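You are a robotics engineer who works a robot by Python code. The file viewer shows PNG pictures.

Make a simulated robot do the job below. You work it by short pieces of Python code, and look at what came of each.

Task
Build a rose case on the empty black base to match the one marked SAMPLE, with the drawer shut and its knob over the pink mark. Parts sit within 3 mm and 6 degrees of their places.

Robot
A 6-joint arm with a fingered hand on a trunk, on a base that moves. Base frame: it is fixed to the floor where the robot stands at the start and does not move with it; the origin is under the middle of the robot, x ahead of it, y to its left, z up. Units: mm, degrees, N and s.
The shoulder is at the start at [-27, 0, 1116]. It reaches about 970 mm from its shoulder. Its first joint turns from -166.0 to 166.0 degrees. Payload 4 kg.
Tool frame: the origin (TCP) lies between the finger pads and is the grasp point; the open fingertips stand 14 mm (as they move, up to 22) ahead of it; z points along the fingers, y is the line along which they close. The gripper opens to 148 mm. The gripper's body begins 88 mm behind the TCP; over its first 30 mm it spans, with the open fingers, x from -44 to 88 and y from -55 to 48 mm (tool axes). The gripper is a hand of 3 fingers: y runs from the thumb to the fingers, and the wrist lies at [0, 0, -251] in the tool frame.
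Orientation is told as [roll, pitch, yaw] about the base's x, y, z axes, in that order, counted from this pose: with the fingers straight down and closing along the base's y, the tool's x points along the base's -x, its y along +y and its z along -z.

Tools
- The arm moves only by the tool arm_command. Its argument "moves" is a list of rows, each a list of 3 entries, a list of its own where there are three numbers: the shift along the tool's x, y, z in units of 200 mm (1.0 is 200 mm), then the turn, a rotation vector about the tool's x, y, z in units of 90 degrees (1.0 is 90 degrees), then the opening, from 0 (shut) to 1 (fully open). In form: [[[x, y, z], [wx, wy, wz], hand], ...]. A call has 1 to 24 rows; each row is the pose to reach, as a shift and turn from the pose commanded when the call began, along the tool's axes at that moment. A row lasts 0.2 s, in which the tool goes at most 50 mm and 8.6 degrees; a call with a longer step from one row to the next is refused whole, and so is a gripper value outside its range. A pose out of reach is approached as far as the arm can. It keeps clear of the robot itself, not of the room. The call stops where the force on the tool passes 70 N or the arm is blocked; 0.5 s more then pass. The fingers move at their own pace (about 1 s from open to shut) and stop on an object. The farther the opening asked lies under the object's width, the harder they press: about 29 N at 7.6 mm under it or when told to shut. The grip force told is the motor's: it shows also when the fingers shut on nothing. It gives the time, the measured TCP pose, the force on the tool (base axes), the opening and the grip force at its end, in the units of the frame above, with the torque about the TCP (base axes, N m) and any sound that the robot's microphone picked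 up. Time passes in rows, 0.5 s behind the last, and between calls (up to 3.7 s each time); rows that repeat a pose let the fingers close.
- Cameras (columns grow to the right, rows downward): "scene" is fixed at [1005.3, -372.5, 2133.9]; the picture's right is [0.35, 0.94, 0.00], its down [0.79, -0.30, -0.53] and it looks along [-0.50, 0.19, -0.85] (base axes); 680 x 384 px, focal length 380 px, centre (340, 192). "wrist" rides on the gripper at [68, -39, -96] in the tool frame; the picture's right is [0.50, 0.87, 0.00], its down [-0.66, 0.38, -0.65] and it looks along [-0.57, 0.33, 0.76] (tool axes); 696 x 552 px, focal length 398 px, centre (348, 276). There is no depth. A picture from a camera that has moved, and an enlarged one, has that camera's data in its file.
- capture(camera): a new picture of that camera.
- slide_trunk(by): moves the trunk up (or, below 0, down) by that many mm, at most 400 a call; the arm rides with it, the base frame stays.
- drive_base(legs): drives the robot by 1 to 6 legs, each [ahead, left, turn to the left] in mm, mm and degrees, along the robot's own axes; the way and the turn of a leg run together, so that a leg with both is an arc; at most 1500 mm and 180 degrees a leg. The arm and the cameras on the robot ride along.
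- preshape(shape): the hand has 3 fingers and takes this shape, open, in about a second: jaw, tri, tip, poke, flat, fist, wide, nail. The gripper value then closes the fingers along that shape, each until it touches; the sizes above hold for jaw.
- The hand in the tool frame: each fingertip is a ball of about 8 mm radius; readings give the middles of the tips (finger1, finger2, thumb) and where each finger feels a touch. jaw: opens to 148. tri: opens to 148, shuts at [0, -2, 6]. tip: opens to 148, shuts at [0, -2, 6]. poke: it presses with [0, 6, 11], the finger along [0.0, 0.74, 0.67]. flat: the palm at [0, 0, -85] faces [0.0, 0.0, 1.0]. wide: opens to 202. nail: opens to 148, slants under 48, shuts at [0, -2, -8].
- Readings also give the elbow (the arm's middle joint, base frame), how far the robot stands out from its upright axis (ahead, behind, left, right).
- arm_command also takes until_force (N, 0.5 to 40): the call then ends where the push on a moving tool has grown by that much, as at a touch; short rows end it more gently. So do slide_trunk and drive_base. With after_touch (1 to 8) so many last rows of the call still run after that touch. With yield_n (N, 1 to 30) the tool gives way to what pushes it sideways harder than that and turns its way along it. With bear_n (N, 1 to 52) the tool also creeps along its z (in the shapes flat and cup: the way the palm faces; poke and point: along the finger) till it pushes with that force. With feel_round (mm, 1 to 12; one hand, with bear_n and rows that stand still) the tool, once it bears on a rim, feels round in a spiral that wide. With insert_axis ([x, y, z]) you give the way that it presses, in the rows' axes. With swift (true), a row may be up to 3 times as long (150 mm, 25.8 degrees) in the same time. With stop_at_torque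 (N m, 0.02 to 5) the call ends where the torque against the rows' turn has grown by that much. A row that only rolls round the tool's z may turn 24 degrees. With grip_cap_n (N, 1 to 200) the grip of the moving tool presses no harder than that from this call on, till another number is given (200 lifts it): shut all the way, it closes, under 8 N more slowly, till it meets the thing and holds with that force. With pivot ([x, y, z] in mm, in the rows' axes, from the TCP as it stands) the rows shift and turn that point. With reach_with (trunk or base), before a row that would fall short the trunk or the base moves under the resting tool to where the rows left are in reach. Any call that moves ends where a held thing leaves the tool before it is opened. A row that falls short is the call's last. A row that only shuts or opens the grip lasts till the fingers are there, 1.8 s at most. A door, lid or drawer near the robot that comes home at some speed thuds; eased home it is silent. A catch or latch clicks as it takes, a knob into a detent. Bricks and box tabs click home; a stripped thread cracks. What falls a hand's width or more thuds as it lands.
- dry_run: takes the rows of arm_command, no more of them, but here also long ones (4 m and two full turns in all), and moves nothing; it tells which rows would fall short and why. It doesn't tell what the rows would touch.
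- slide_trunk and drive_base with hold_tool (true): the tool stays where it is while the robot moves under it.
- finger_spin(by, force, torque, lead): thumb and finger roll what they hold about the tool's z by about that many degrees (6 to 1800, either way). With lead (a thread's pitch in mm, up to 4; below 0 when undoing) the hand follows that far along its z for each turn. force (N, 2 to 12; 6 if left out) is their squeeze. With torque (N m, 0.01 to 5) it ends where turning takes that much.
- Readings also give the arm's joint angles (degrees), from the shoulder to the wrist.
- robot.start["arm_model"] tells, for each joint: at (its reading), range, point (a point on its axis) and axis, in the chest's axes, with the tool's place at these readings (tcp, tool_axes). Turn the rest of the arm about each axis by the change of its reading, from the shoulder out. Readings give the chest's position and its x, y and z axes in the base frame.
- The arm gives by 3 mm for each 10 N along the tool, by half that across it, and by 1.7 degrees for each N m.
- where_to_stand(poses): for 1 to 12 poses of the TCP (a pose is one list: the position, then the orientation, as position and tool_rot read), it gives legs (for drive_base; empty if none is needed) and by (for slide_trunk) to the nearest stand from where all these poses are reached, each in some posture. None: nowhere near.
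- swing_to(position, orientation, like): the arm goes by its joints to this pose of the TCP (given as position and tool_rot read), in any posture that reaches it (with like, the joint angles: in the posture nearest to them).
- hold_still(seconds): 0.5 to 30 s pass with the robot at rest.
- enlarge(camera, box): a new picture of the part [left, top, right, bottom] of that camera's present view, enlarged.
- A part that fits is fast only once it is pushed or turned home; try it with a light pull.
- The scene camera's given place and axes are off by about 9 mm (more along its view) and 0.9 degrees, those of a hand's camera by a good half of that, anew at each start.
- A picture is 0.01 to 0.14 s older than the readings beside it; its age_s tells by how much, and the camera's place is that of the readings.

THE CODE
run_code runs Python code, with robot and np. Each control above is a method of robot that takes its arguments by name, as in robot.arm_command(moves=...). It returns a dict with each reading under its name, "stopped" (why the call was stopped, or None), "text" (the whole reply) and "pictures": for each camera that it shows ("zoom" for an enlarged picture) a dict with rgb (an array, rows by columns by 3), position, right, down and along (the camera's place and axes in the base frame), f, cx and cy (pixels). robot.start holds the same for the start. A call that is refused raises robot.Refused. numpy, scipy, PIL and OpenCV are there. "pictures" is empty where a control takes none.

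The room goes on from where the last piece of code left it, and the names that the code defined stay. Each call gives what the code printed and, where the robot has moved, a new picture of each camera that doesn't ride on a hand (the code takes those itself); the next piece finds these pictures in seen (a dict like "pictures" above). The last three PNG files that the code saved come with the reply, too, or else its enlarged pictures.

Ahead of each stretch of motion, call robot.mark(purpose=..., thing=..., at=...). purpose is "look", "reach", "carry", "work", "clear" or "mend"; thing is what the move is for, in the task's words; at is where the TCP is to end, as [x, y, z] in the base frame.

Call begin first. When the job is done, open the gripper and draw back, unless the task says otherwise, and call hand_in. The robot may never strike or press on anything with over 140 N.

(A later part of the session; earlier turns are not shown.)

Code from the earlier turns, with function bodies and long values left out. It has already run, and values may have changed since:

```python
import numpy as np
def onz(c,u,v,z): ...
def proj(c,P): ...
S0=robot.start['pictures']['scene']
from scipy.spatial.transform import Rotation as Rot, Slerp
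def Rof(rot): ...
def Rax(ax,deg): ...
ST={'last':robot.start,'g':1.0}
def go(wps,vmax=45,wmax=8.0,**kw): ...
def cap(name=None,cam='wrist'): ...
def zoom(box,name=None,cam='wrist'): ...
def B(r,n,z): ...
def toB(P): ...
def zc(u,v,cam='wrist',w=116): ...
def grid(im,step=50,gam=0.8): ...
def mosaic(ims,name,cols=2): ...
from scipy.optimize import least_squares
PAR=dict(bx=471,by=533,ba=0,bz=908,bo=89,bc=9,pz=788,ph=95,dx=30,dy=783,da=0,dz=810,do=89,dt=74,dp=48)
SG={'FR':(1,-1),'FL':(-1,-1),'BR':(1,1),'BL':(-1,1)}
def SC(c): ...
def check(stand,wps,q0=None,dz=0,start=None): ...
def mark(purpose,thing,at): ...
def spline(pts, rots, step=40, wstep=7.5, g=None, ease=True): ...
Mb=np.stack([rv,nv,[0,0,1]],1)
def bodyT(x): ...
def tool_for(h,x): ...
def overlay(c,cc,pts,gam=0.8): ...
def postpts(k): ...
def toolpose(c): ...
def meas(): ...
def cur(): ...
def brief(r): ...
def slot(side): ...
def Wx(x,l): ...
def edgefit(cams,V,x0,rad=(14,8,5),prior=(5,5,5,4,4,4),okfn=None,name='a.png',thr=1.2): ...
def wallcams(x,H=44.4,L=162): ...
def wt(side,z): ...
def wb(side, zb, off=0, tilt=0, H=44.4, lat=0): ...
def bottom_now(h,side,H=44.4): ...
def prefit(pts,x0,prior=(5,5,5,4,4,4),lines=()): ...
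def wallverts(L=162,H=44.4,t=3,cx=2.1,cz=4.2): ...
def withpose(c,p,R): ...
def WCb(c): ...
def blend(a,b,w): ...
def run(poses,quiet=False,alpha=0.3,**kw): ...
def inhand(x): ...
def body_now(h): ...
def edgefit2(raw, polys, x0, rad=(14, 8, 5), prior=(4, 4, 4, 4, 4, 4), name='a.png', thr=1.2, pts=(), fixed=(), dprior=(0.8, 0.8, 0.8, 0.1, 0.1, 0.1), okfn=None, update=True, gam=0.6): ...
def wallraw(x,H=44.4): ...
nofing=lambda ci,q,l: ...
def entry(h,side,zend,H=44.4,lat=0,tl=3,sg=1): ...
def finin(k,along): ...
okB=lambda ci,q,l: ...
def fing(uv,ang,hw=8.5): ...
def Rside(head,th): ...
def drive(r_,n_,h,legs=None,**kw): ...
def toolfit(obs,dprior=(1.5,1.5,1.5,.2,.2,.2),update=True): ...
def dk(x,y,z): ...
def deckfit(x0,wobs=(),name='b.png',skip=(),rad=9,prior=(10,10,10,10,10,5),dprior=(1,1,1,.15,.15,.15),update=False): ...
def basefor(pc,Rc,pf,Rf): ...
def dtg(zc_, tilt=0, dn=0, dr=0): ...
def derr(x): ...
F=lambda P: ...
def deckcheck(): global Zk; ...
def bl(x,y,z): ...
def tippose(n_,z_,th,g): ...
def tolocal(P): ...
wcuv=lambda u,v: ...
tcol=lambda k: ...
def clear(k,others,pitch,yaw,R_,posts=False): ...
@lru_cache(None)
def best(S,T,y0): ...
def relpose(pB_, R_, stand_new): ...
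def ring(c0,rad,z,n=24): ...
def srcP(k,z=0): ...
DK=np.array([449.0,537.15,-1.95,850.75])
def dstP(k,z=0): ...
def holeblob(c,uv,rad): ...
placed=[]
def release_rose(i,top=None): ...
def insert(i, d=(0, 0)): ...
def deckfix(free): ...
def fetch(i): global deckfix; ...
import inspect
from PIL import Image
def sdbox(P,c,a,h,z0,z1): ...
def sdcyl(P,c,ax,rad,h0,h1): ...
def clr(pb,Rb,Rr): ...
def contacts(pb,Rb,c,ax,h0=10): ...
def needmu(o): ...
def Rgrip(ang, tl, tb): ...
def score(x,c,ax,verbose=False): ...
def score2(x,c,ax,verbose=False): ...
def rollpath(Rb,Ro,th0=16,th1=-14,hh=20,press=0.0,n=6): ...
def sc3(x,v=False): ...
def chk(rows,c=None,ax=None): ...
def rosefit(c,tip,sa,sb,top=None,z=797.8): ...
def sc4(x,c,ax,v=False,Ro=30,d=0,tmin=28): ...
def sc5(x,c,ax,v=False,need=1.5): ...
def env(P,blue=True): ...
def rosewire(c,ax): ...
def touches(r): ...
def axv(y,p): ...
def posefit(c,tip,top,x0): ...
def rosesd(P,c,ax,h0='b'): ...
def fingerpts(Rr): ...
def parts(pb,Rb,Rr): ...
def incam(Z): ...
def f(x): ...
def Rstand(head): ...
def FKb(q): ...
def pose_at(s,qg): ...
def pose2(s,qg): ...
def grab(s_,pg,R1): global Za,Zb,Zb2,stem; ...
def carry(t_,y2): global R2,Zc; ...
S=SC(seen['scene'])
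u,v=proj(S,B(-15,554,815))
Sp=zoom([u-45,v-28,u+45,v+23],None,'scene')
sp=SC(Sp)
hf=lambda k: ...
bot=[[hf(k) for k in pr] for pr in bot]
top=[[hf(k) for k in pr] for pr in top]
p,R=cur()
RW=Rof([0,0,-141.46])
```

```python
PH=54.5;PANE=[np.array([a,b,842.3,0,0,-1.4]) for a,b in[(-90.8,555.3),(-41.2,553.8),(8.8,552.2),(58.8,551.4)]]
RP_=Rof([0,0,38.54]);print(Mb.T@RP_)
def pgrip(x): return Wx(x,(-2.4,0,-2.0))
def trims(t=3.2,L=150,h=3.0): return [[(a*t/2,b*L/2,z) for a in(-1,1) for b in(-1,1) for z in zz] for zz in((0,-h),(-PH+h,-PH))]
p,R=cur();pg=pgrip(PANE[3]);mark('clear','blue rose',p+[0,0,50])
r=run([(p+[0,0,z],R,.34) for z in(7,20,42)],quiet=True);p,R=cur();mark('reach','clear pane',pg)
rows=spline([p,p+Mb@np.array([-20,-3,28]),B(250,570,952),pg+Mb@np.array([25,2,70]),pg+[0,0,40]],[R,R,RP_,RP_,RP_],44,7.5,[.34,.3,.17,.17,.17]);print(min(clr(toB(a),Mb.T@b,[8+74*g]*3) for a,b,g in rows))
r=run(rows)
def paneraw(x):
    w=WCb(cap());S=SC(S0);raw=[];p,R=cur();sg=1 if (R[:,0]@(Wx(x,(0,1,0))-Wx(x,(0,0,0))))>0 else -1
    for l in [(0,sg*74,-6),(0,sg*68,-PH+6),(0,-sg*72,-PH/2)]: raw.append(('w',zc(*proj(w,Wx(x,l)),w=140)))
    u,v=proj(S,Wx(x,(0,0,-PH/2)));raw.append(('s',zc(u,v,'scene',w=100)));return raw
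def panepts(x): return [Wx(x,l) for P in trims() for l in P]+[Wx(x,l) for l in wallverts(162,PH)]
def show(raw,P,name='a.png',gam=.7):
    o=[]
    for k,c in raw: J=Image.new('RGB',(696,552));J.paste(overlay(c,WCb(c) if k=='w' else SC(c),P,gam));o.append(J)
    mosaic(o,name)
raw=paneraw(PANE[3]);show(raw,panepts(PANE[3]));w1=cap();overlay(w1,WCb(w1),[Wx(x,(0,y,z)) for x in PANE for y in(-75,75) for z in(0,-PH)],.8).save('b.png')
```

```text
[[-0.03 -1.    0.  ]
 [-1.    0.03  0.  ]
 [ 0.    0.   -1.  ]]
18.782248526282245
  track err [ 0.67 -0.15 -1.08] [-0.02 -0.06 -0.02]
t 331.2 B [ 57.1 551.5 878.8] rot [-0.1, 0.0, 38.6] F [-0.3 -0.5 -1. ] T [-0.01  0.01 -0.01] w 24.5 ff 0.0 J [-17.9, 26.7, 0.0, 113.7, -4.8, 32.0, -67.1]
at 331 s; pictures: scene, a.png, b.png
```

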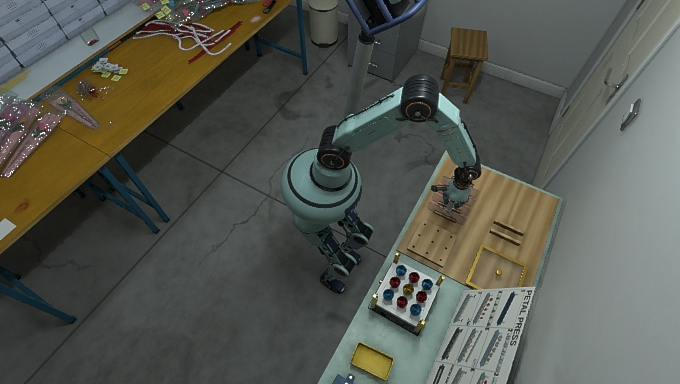

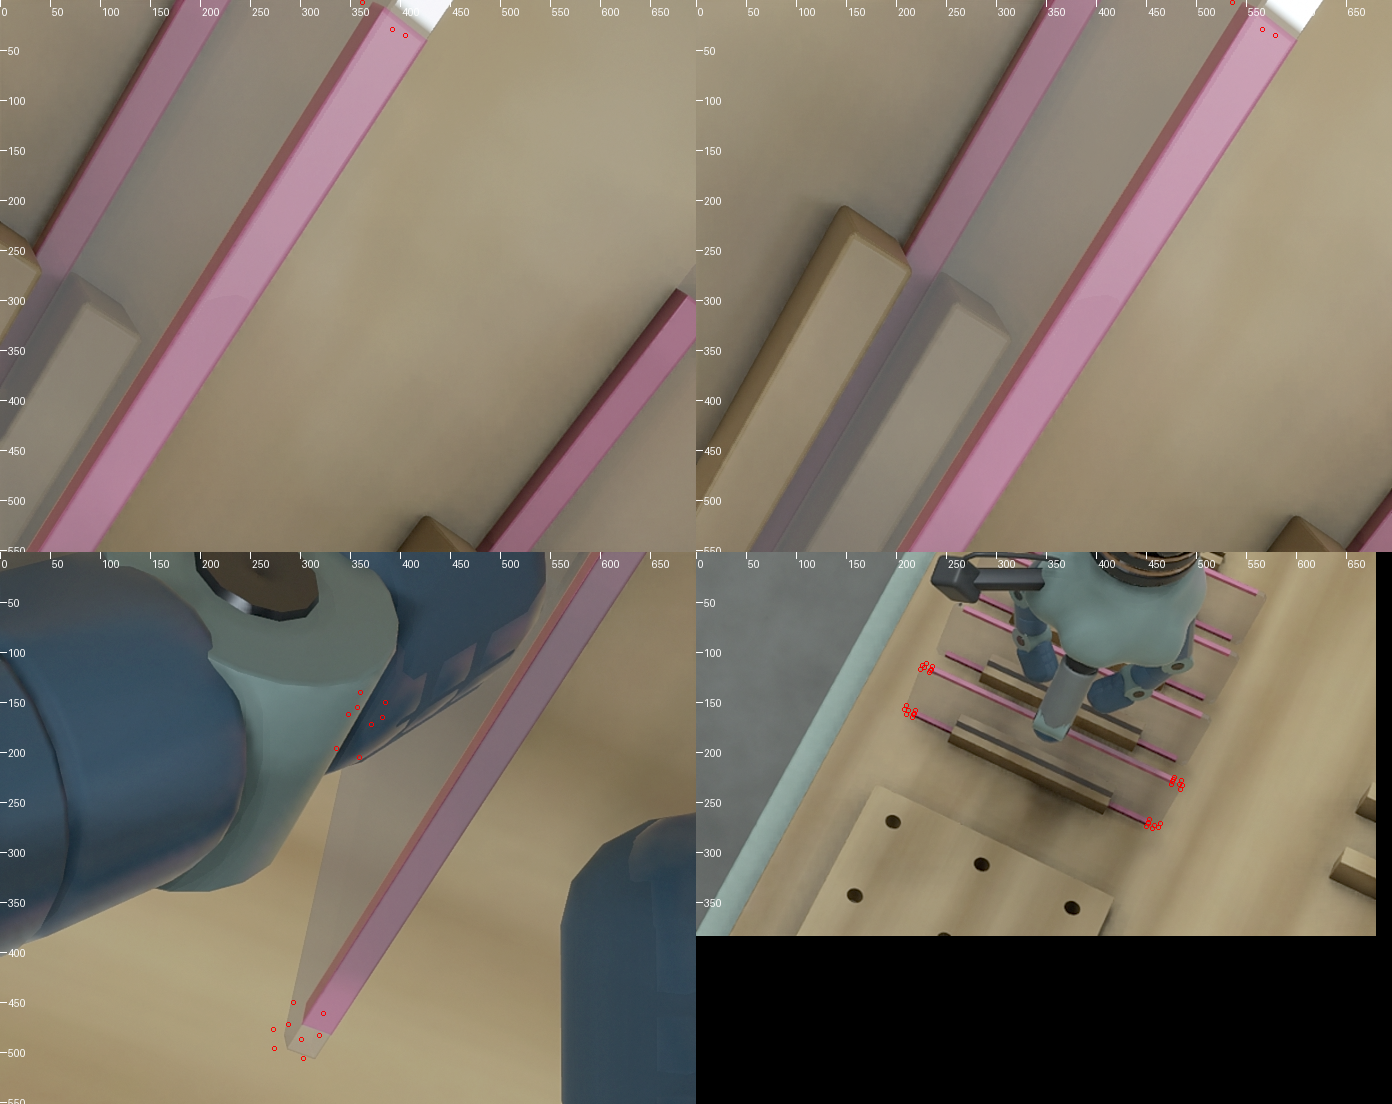

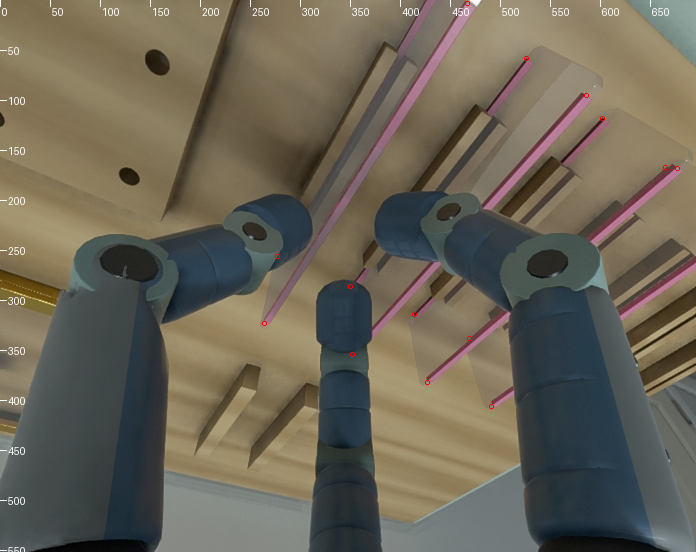

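```python
okP=lambda ci,q,l: not(l[2]<-20 and abs(l[1])<50) and not(ci==3 and abs(l[1])<30)
x=edgefit2(raw,trims(3.3),PANE[3],rad=(26,12,5),prior=(3,3,1.5,.3,.5,1.5),okfn=okP,name='a.png')
def pickpane(x):
    global hP
    pg=pgrip(x);R_=bodyT(np.r_[x[:3],0,0,x[5]])[1]@Rax([0,0,1],1.4)@Mb.T@RP_
    r=go([(pg+[0,0,10],R_,.17,15),(pg,R_,.17,6)],quiet=True)
    r=run([(pg,R_,g) for g in(.08,0,0,0,0)],grip_cap_n=18);print(r['fingertips'],r.get('touch'));hP=inhand(x);print('in hand',hP[0].round(1));return r
print(x-PANE[3])
assert np.abs((x-PANE[3])[:3]).max()<3
r=pickpane(x);xs=x
w1=cap();overlay(w1,WCb(w1),panepts(x),.8).save('b.png')
```

```text
fit [ 57.15 550.4  841.48   1.05   0.45  -1.77] tool corr [-0.13  0.08  0.38 -0.12 -0.01 -0.  ] inl [(77, 79), (77, 79), (65, 67), (48, 48)]
[-1.65 -1.   -0.82  1.05  0.45 -0.37]
  track err [ 0.18  0.7  -0.03] [ 0.37  0.13 -0.12]
t 334.3 B [ 54.9 550.9 839.5] rot [0.1, -0.4, 38.0] F [0.4 0.1 0.1] T [ 0.   -0.03  0.02] w 1.8 ff 18.7 J [-17.9, 31.7, 0.0, 114.0, -5.5, 26.3, -65.8] 
    {'touch': [[3.3, 1.9, 3.9], [-2.6, 2.0, 4.4], [-0.3, -3.9, 6.4]]}
[[6.1, 4.6, 4.0], [-5.1, 5.4, 4.6], [-0.1, -8.7, 6.2]] [[3.3, 1.9, 3.9], [-2.6, 2.0, 4.4], [-0.3, -3.9, 6.4]]
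in hand [ 0.2 -2.4 -2. ]
at 334 s; pictures: scene, a.png, b.png
```

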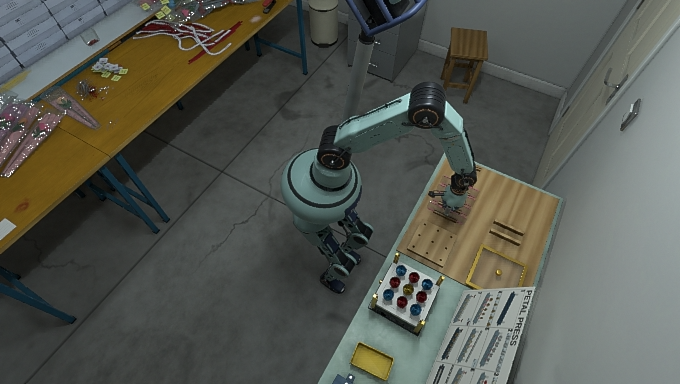

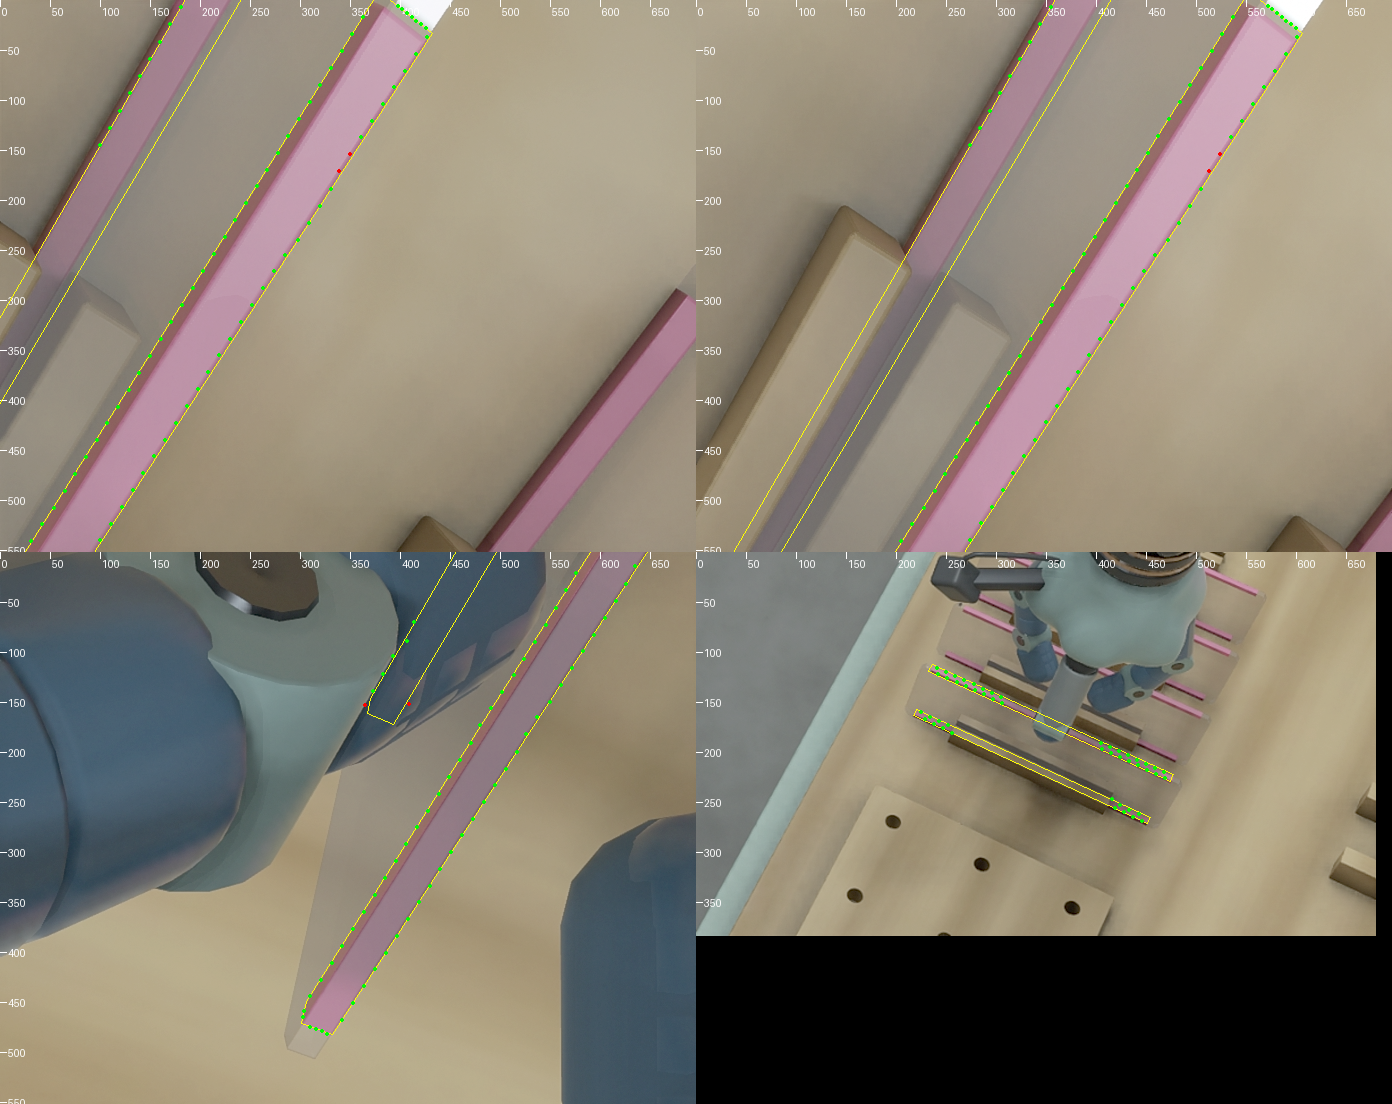

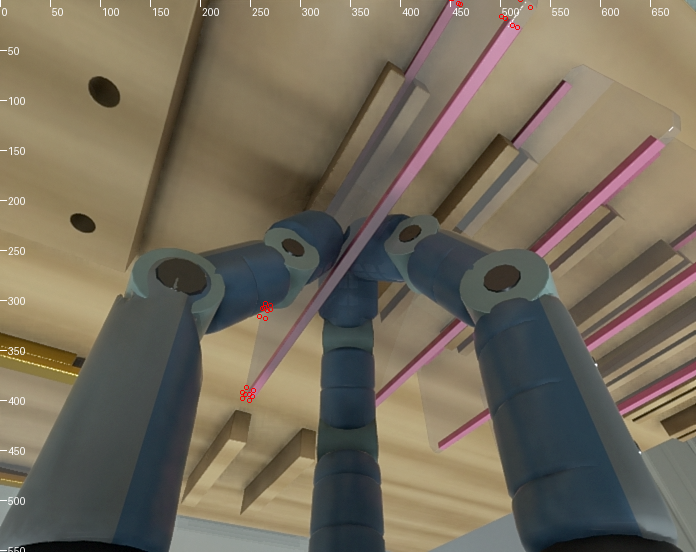

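```python
hP=inhand(np.r_[x[:3],0,0,x[5]])
def carrypane(side,sg=1):
    p,R=cur();ph,Rh=tool_for(hP,wb(side,PAR['bz']+9,1.5*sg,3*sg,PH));pe,_=tool_for(hP,wb(side,DK[3],0,0,PH));mark('carry','clear pane',pe)
    d=(ph-p)*[1,1,0];L_=np.linalg.norm(d);d/=L_;p0=p*[1,1,0];h0=ph*[1,1,0]
    rows=[(p+[0,0,z],R,0) for z in(4,12,24)]+spline([p+[0,0,24],p+d*6+[0,0,75],p0+d*80+[0,0,962],p0+d*min(200,L_-110)+[0,0,982],h0-d*35+[0,0,982],ph+[0,0,7],ph],[R,R,R,blend((p,R),(p,Rh),.6)[1],Rh,Rh,Rh],44,7,[0]*7)
    V=np.array([(0,y,z) for y in np.linspace(-81,81,28) for z in(-PH,)]);mn=[]
    for a,b,_ in rows[3:]: mn.append(env((Mb.T@(a[:,None]+b@(hP[0][:,None]+hP[1]@V.T))).T,False).min())
    print('pane clearance',np.round(mn).astype(int));assert min(mn)>3
    return run(rows)
r=carrypane('R');x=body_now(hP);print(x,bottom_now(hP,'R',PH))
raw=paneraw(x);show(raw,panepts(x)+[P for k in SG for P in postpts(k)]);w1=cap();overlay(w1,WCb(w1),[P for k in SG for P in postpts(k)],.8).save('b.png')
```

```text
pane clearance [ 38  69  92 103 114 122 113  73  34  19  40  39  33  15   5]
  track err [-1.06 -0.84 -0.83] [-0.08 -0.01  0.11]
t 338.4 B [532.1 532.4 967.3] rot [0.0, -3.0, 38.6] F [-0.6 -0.7 -0.8] T [-0.01 -0.   -0.01] w 2.4 ff 17.8 J [40.9, 27.1, 0.0, 96.2, 9.5, 48.6, -135.7] 
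    {'touch': [None, None, [0.2, -3.9, 6.1]]}
[535.45 532.99 970.23   2.98  -0.    -1.33] [ -0.31   1.22 915.8    2.98  -0.     0.03]
at 338 s; pictures: scene, a.png, b.png
```

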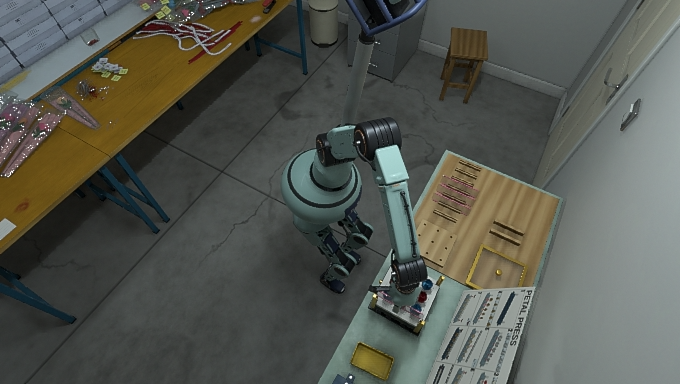

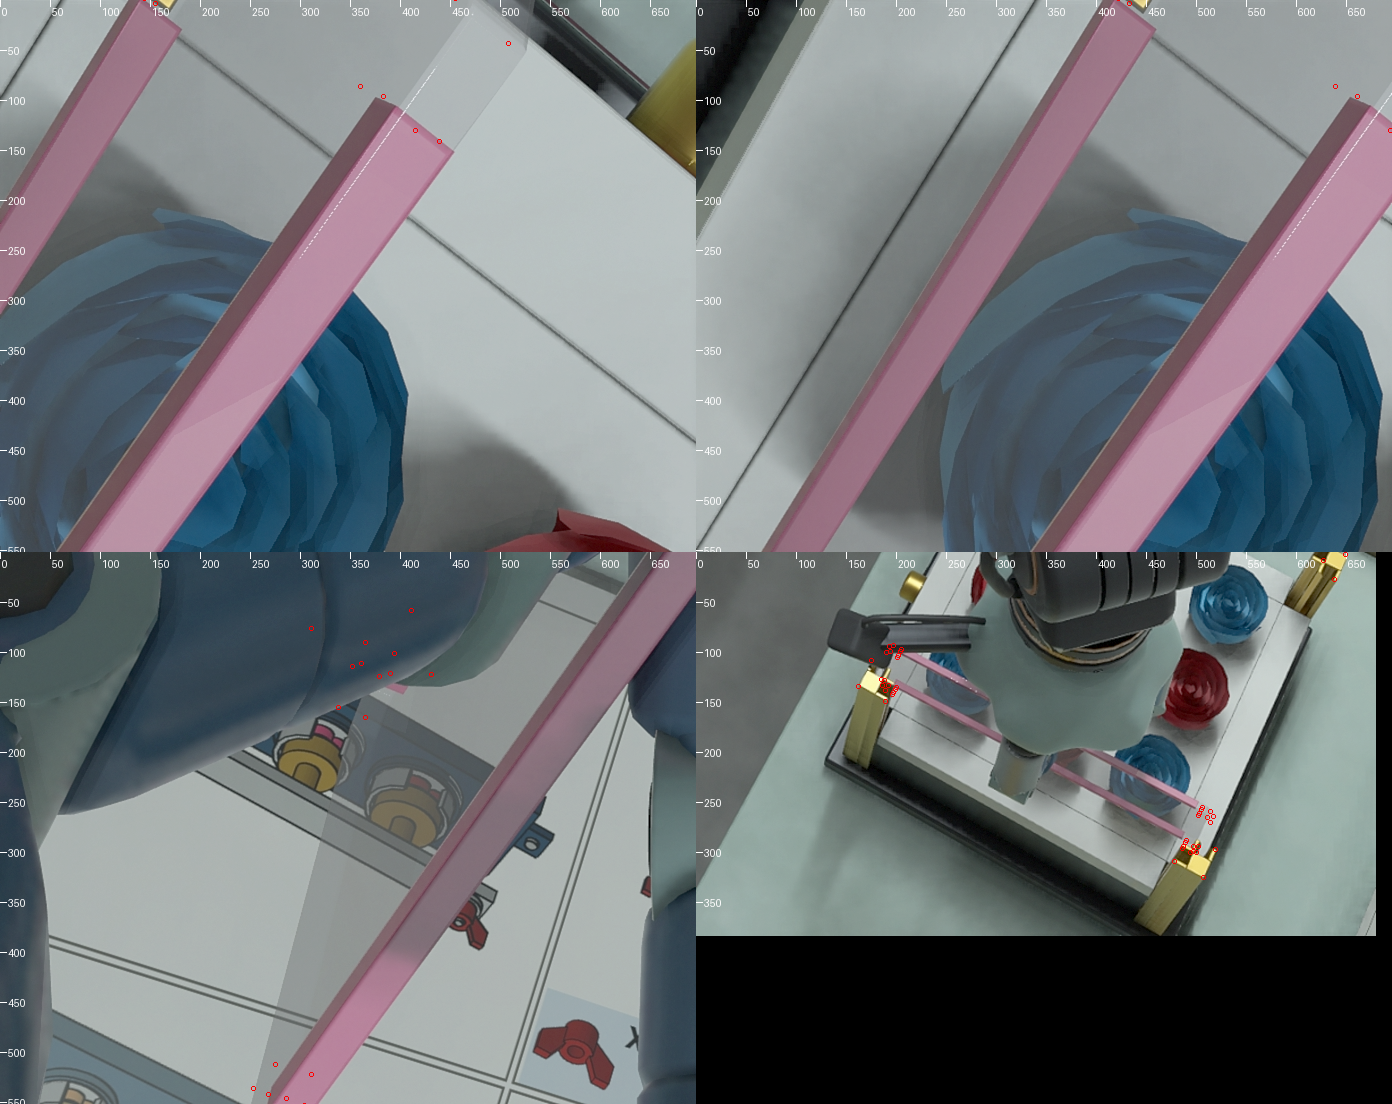

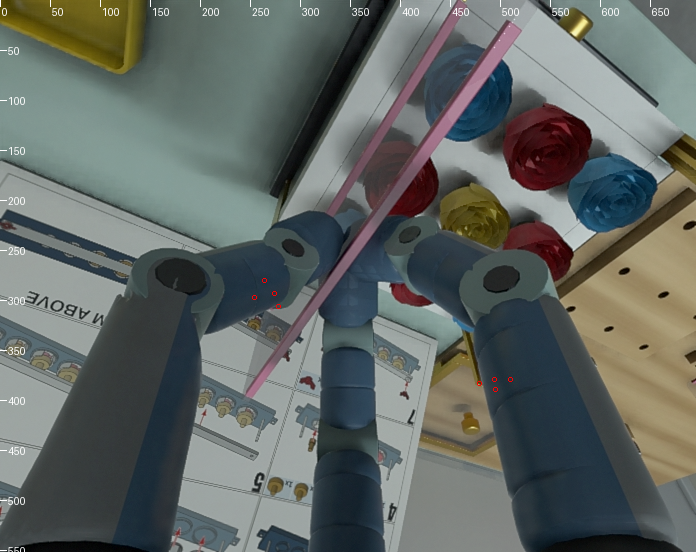

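```python
def paneraw2(x):
    w=WCb(cap());S=SC(S0);raw=[];p,R=cur();sg=1 if (R[:,0]@(Wx(x,(0,1,0))-Wx(x,(0,0,0))))>0 else -1
    u,v=(proj(w,Wx(x,(0,sg*74,-3)))+proj(w,Wx(x,(0,sg*74,-PH+3))))/2
    raw.append(('w',zc(u,v,w=150)));raw.append(('w',zc(*proj(w,Wx(x,(0,-sg*72,-PH/2+5))),w=170)))
    for s_ in(-1,1):
        u,v=proj(S,Wx(x,(0,s_*66,-PH/2-8)));raw.append(('s',zc(u,v,'scene',w=44)))
    return raw
raw=paneraw2(x);ok2=lambda ci,q,l: not(ci>=2 and abs(l[1])<38) and not(ci==1 and l[2]<-20 and abs(l[1])<73)
x2=edgefit2(raw,trims(3.3),x,rad=(24,12,5),prior=(3,3,1.5,1.5,1.5,1.5),okfn=ok2,name='a.png')
h2=inhand(x2);print(h2[0],bottom_now(h2,'R',PH))
```

```text
fit [533.91 531.19 970.86   4.07  -1.83  -1.86] tool corr [-0.94 -1.66 -0.2  -0.01  0.13 -0.01] inl [(89, 106), (68, 68), (56, 66), (62, 73)]
[ 0.35 -1.77 -2.84] [ -0.04   0.41 916.53   4.07  -1.83  -0.5 ]
at 338 s; pictures: a.png
```

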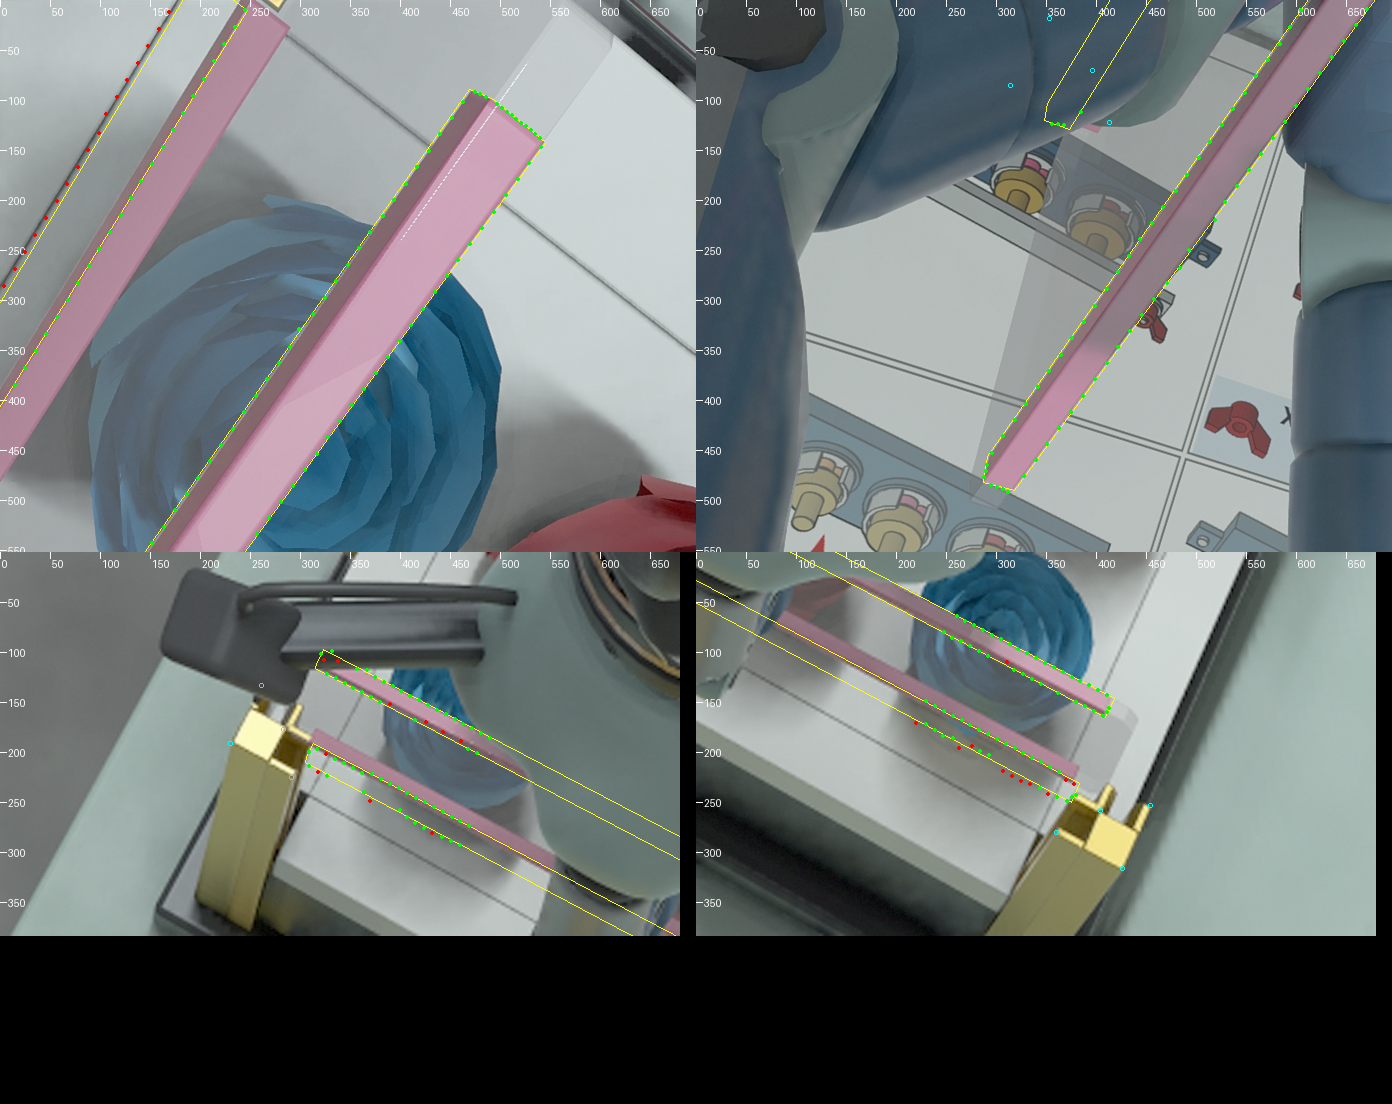

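```python
p,R=cur();ST['cmd']=(p-Mb@np.array([-.94,-1.66,-.2]),Rot.from_rotvec(-np.radians(Mb@np.array([-.01,.13,-.01]))).as_matrix()@R)
x0=x.copy();x0[0]-=1.2;x0[1]-=1.2;x0[3]=4;x0[4]=2.0;x0[5]=-1.8
x2=edgefit2(raw,trims(3.3),x0,rad=(16,9,5),prior=(3,3,1.5,1.5,1.5,1.5),okfn=ok2,name='a.png')
h2=inhand(x2);print(h2[0],bottom_now(h2,'R',PH))
```

```text
fit [534.19 530.45 971.47   3.95   1.9   -1.6 ] tool corr [-0.98 -1.62 -0.12 -0.06  0.13 -0.03] inl [(110, 110), (67, 70), (64, 75), (65, 70)]
[ 1.1  -2.1  -3.41] [ -3.31  -0.42 917.13   3.95   1.9   -0.23]
at 338 s; pictures: a.png
```

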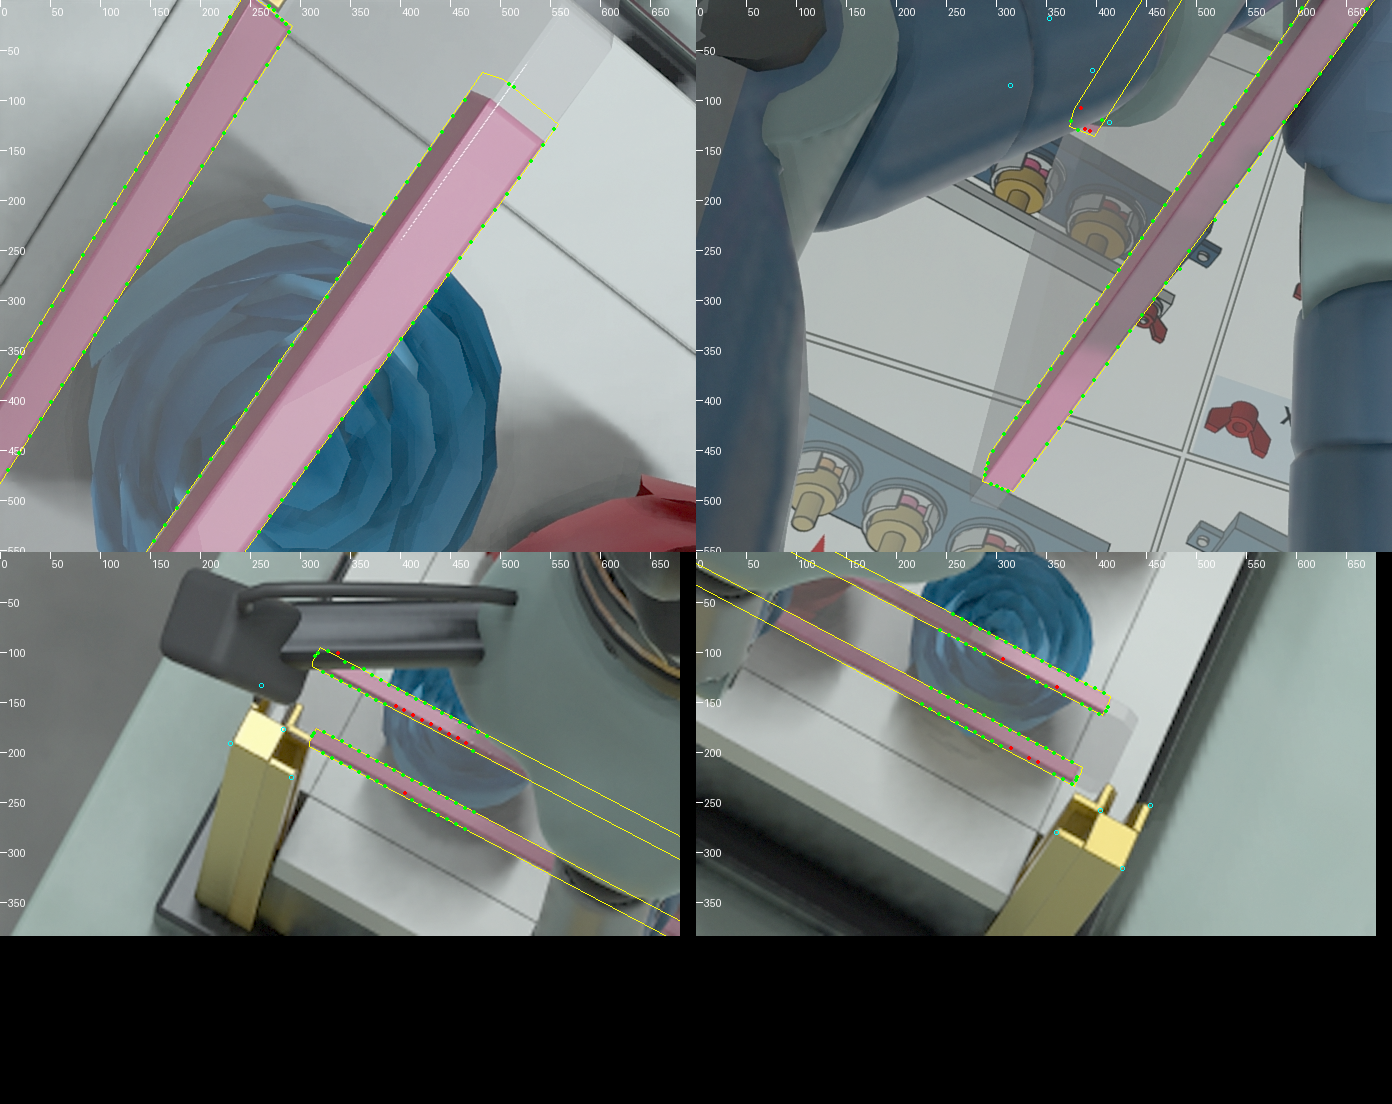

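```python
x2[1]+=0.3;hP=inhand(x2);side='R'
ph,Rh=tool_for(hP,wb(side,PAR['bz']+6.5,1.4,3,PH));r=go([(ph,Rh,0)],vmax=3,wmax=1.2)
def panecheck(side,name='a.png'):
    global raw,hP
    x=body_now(hP);raw=paneraw2(x);x2=edgefit2(raw,trims(3.3,149.6),x,rad=(14,8,5),prior=(2,2,1,1,1,1),okfn=ok2,name=name);hP=inhand(x2);b=bottom_now(hP,side,PH);print('in hand',hP[0].round(1),'bottom',b.round(2));return b
b=panecheck(side)
```

```text
track err [0.32 0.96 0.03] [ 0.13  0.01 -0.15]
t 339.2 B [534.1 534.2 963.6] rot [-1.7, -2.1, 38.7] F [ 0.3  0.  -1.3] T [ 0.   -0.01  0.01] w 2.4 ff 17.6 J [39.9, 27.4, 0.0, 95.9, 7.0, 47.8, -133.2] 
    {'touch': [None, None, [-0.3, -4.6, 6.3]]}
fit [535.43 534.17 968.48   2.21   0.31  -1.32] tool corr [-0.69  0.36 -0.13 -0.03  0.2  -0.18] inl [(116, 116), (65, 66), (67, 70), (75, 76)]
in hand [ 0.4 -2.3 -4. ] bottom [ -0.65   1.67 914.02   2.21   0.31   0.04]
at 339 s; pictures: scene, a.png
```

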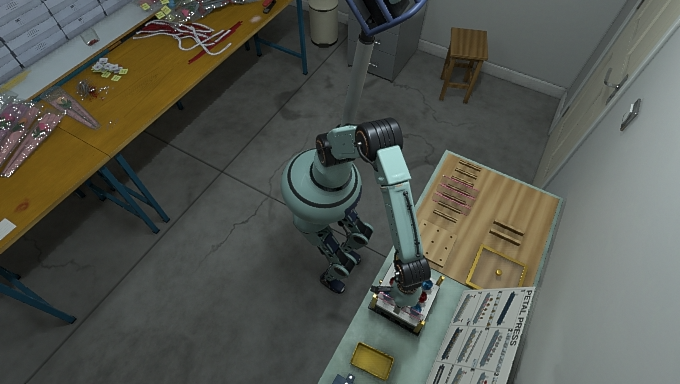

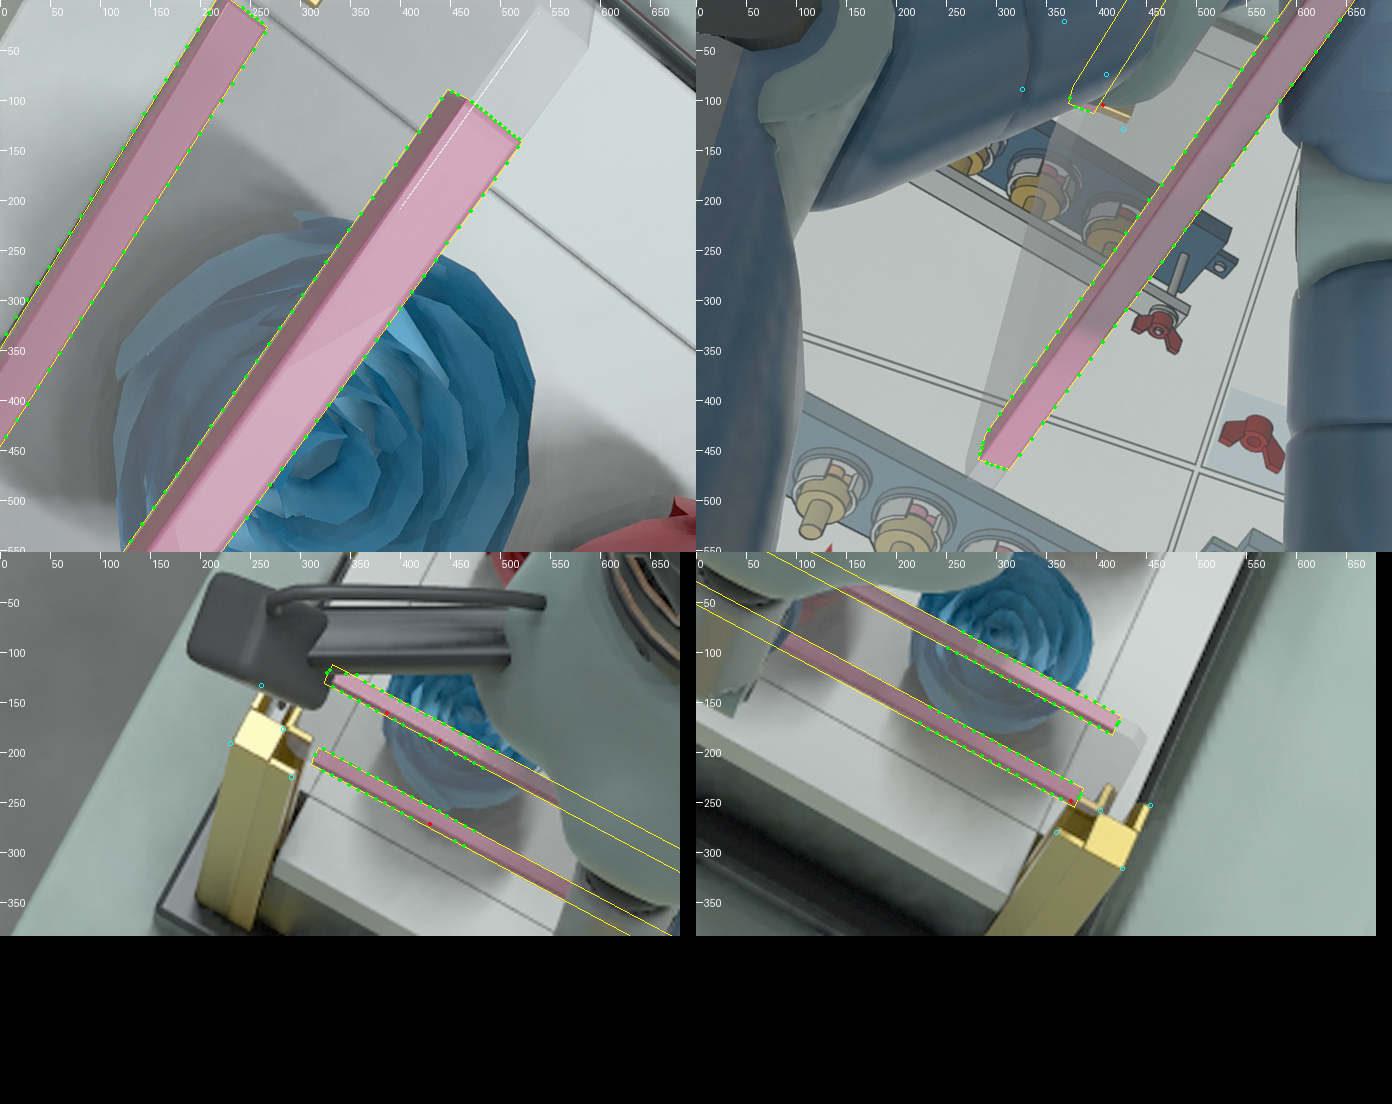

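```python
def seatpane(side,sg=1):
    r=run(entry(hP,side,DK[3]+4,PH,sg=sg)+[(*tool_for(hP,wb(side,DK[3]-2.0,0,0,PH)),0)],until_force=5)
    b=bottom_now(hP,side,PH);print('bottom',b.round(1));return r,b
r,b=seatpane(side)
x=body_now(hP);raw=paneraw2(x);show(raw,[Wx(x,l) for P in trims() for l in P])
```

```text
t 342.2 B [533.9 535.4 926.3] rot [-2.3, -0.1, 38.9] F [-0.8 -0.8  1. ] T [0.06 0.01 0.04] w 2.4 ff 17.6 J [38.7, 31.7, 0.0, 95.6, 4.7, 45.1, -130.9] STOP stopped in row 11: the force on the tool changed by as much as was asked; the commanded pose now lies on the row's line, as far along as the tool got
    {'touch': [None, None, [0.4, -2.6, 5.5]]}
bottom [  0.9   0.8 876.1   0.2  -0.4   0.3]
at 342 s; pictures: scene, a.png
```

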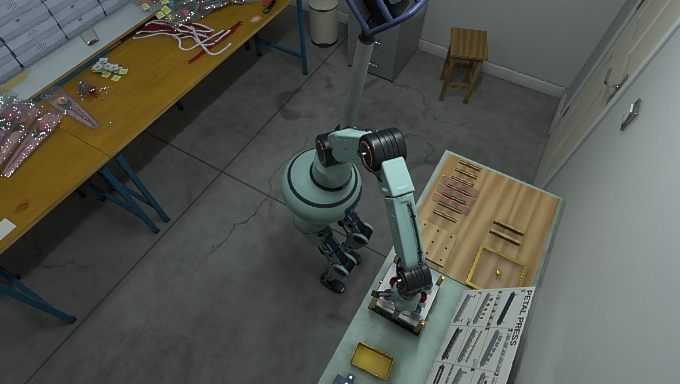

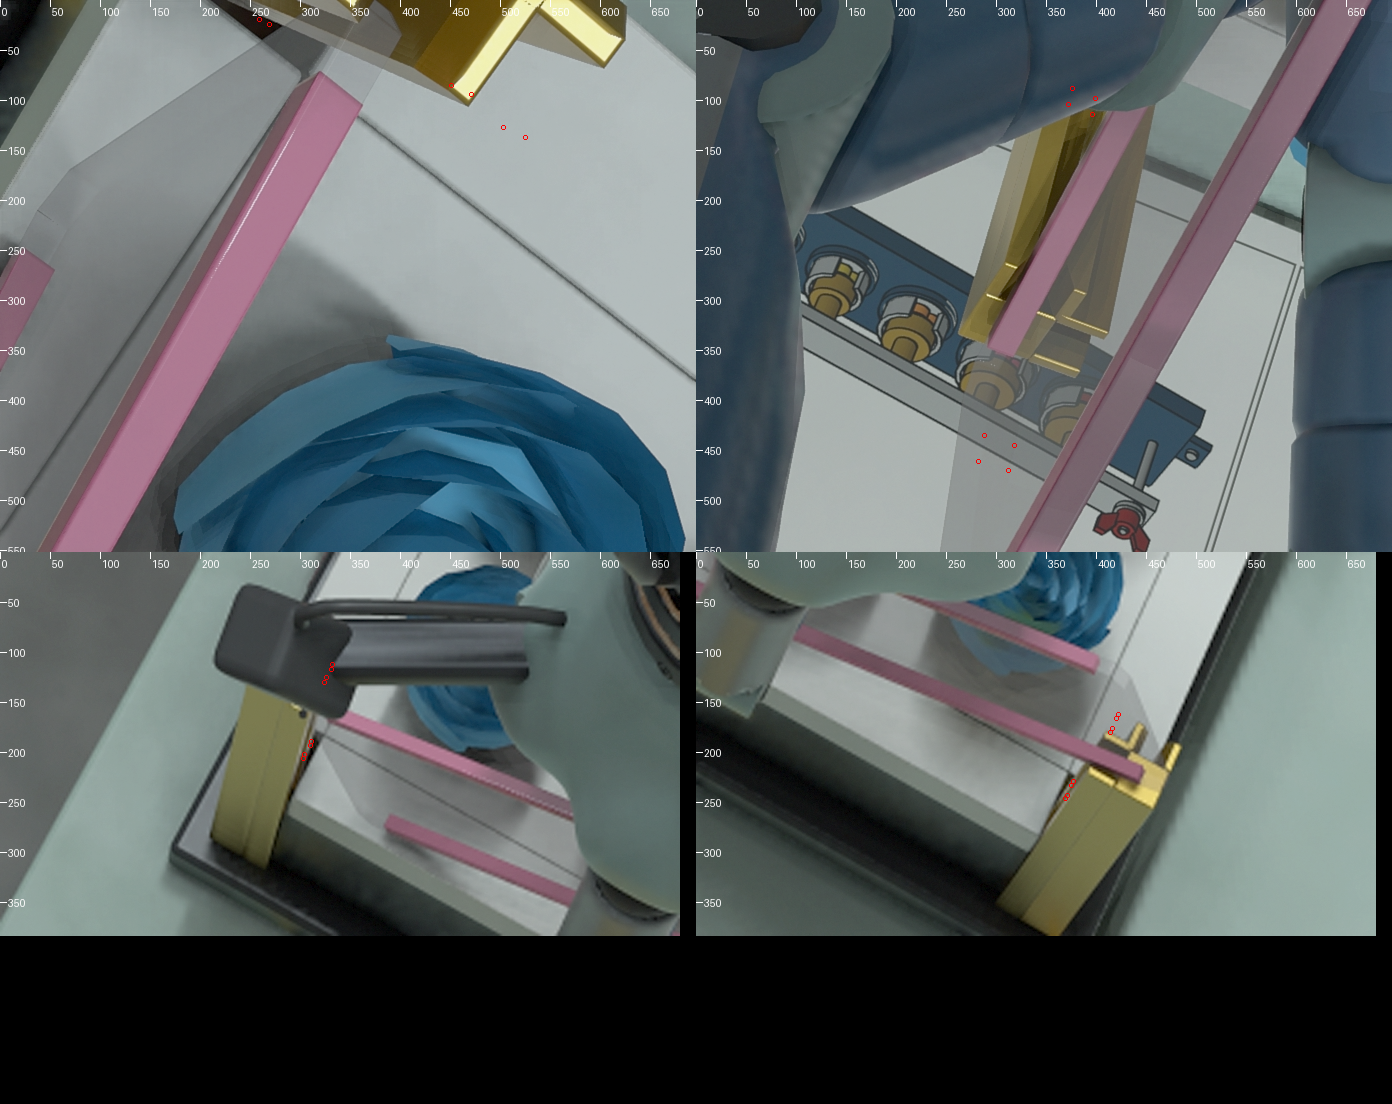

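```python
hP0=hP
def swiv(h,a):
    Q=Rax(h[1][:,0],a);pv=np.array([0,-2,6.]);return pv+Q@(h[0]-pv),Q@h[1]
w1=cap();c1=WCb(w1);u,v=proj(SC(S0),B(535,535,900));Sz=zoom([u-44,v-28,u+44,v+22],None,'scene');sz=SC(Sz)
# scene ends of the lower pink edge (from the last two enlargements)
obs=[(raw[2][1],(0,-74.8,-PH+1.5),(388,271)),(raw[3][1],(0,74.8,-PH+1.5),(443,222)),(raw[3][1],(0,74.8,-1.5),(400,112))]
wobs=[(raw[0][1],(0,-74.8,0),(342,88)),(raw[1][1],(0,74.8,-PH+1),(307,352))]
def f(y):
    return np.concatenate([(proj(SC(c),Wx(y,l))-uv)/2 for c,l,uv in obs]+[(proj(WCb(c),Wx(y,l))-uv)/6 for c,l,uv in wobs])
s_=least_squares(f,body_now(swiv(hP0,20)));x=s_.x;print(x.round(1),s_.fun.round(1),body_now(swiv(hP0,x[3])).round(1))
for l in [(0,-81,-PH),(0,81,-PH),(0,-81,0),(0,81,0)]: print(toB(Wx(x,l)).round(1))
overlay(w1,c1,panepts(x),.8).save('a.png');overlay(Sz,sz,panepts(x),.8).resize((1360,768),Image.BICUBIC).save('b.png');print(r['text'])
```

```text
[535.9 530.7 930.9  22.3   0.5  -1.6] [-0.1  0.1  1.  -0.2 -0.3  0.   0.3 -0.2 -0.6 -0.6] [536.2 531.4 929.7  22.5  -0.4  -1.1]
[533.7 476.5 849.8]
[538.4 626.3 911.2]
[533.5 455.8 900.2]
[538.2 605.7 961.6]
t: 342.2
position: [753.3, -64.8, 926.3]
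tool_rot: [-2.3, -0.1, 38.9]
wrist_force: [-1.1, 0.1, 1.0]
torque: [0.05, -0.04, 0.04]
grip_width: 2.4
finger_force: 17.6
shape: jaw
fingertips: [[6.0, 4.5, 4.2], [-5.1, 5.4, 4.6], [0.8, -8.5, 4.8]]
touch: [-, -, [0.4, -2.6, 5.5]]
joint angles: [38.7, 31.7, 0.0, 95.6, 4.7, 45.1, -130.9]
elbow: [470.3, -43.0, 1386.4]
joints allow a turn about the tool's z of: [300.0, -40.0]
trunk travel left (down, up): [-267.0, 50.0]
robot x, y, heading: [231.2, -55.5, 39.8]
stands out: [457.0, 284.0, 331.0, 393.0]
chest position: [188.1, -92.3, 1120.2]
chest axes: [[0.763, 0.631, -0.1404], [-0.6373, 0.7706, -0.0002], [0.1081, 0.0896, 0.9901]]
stops so far: 1
stopped in row 11: the force on the tool changed by as much as was asked; the commanded pose now lies on the row's line, as far along as the tool got
at 342 s; pictures: a.png, b.png
```

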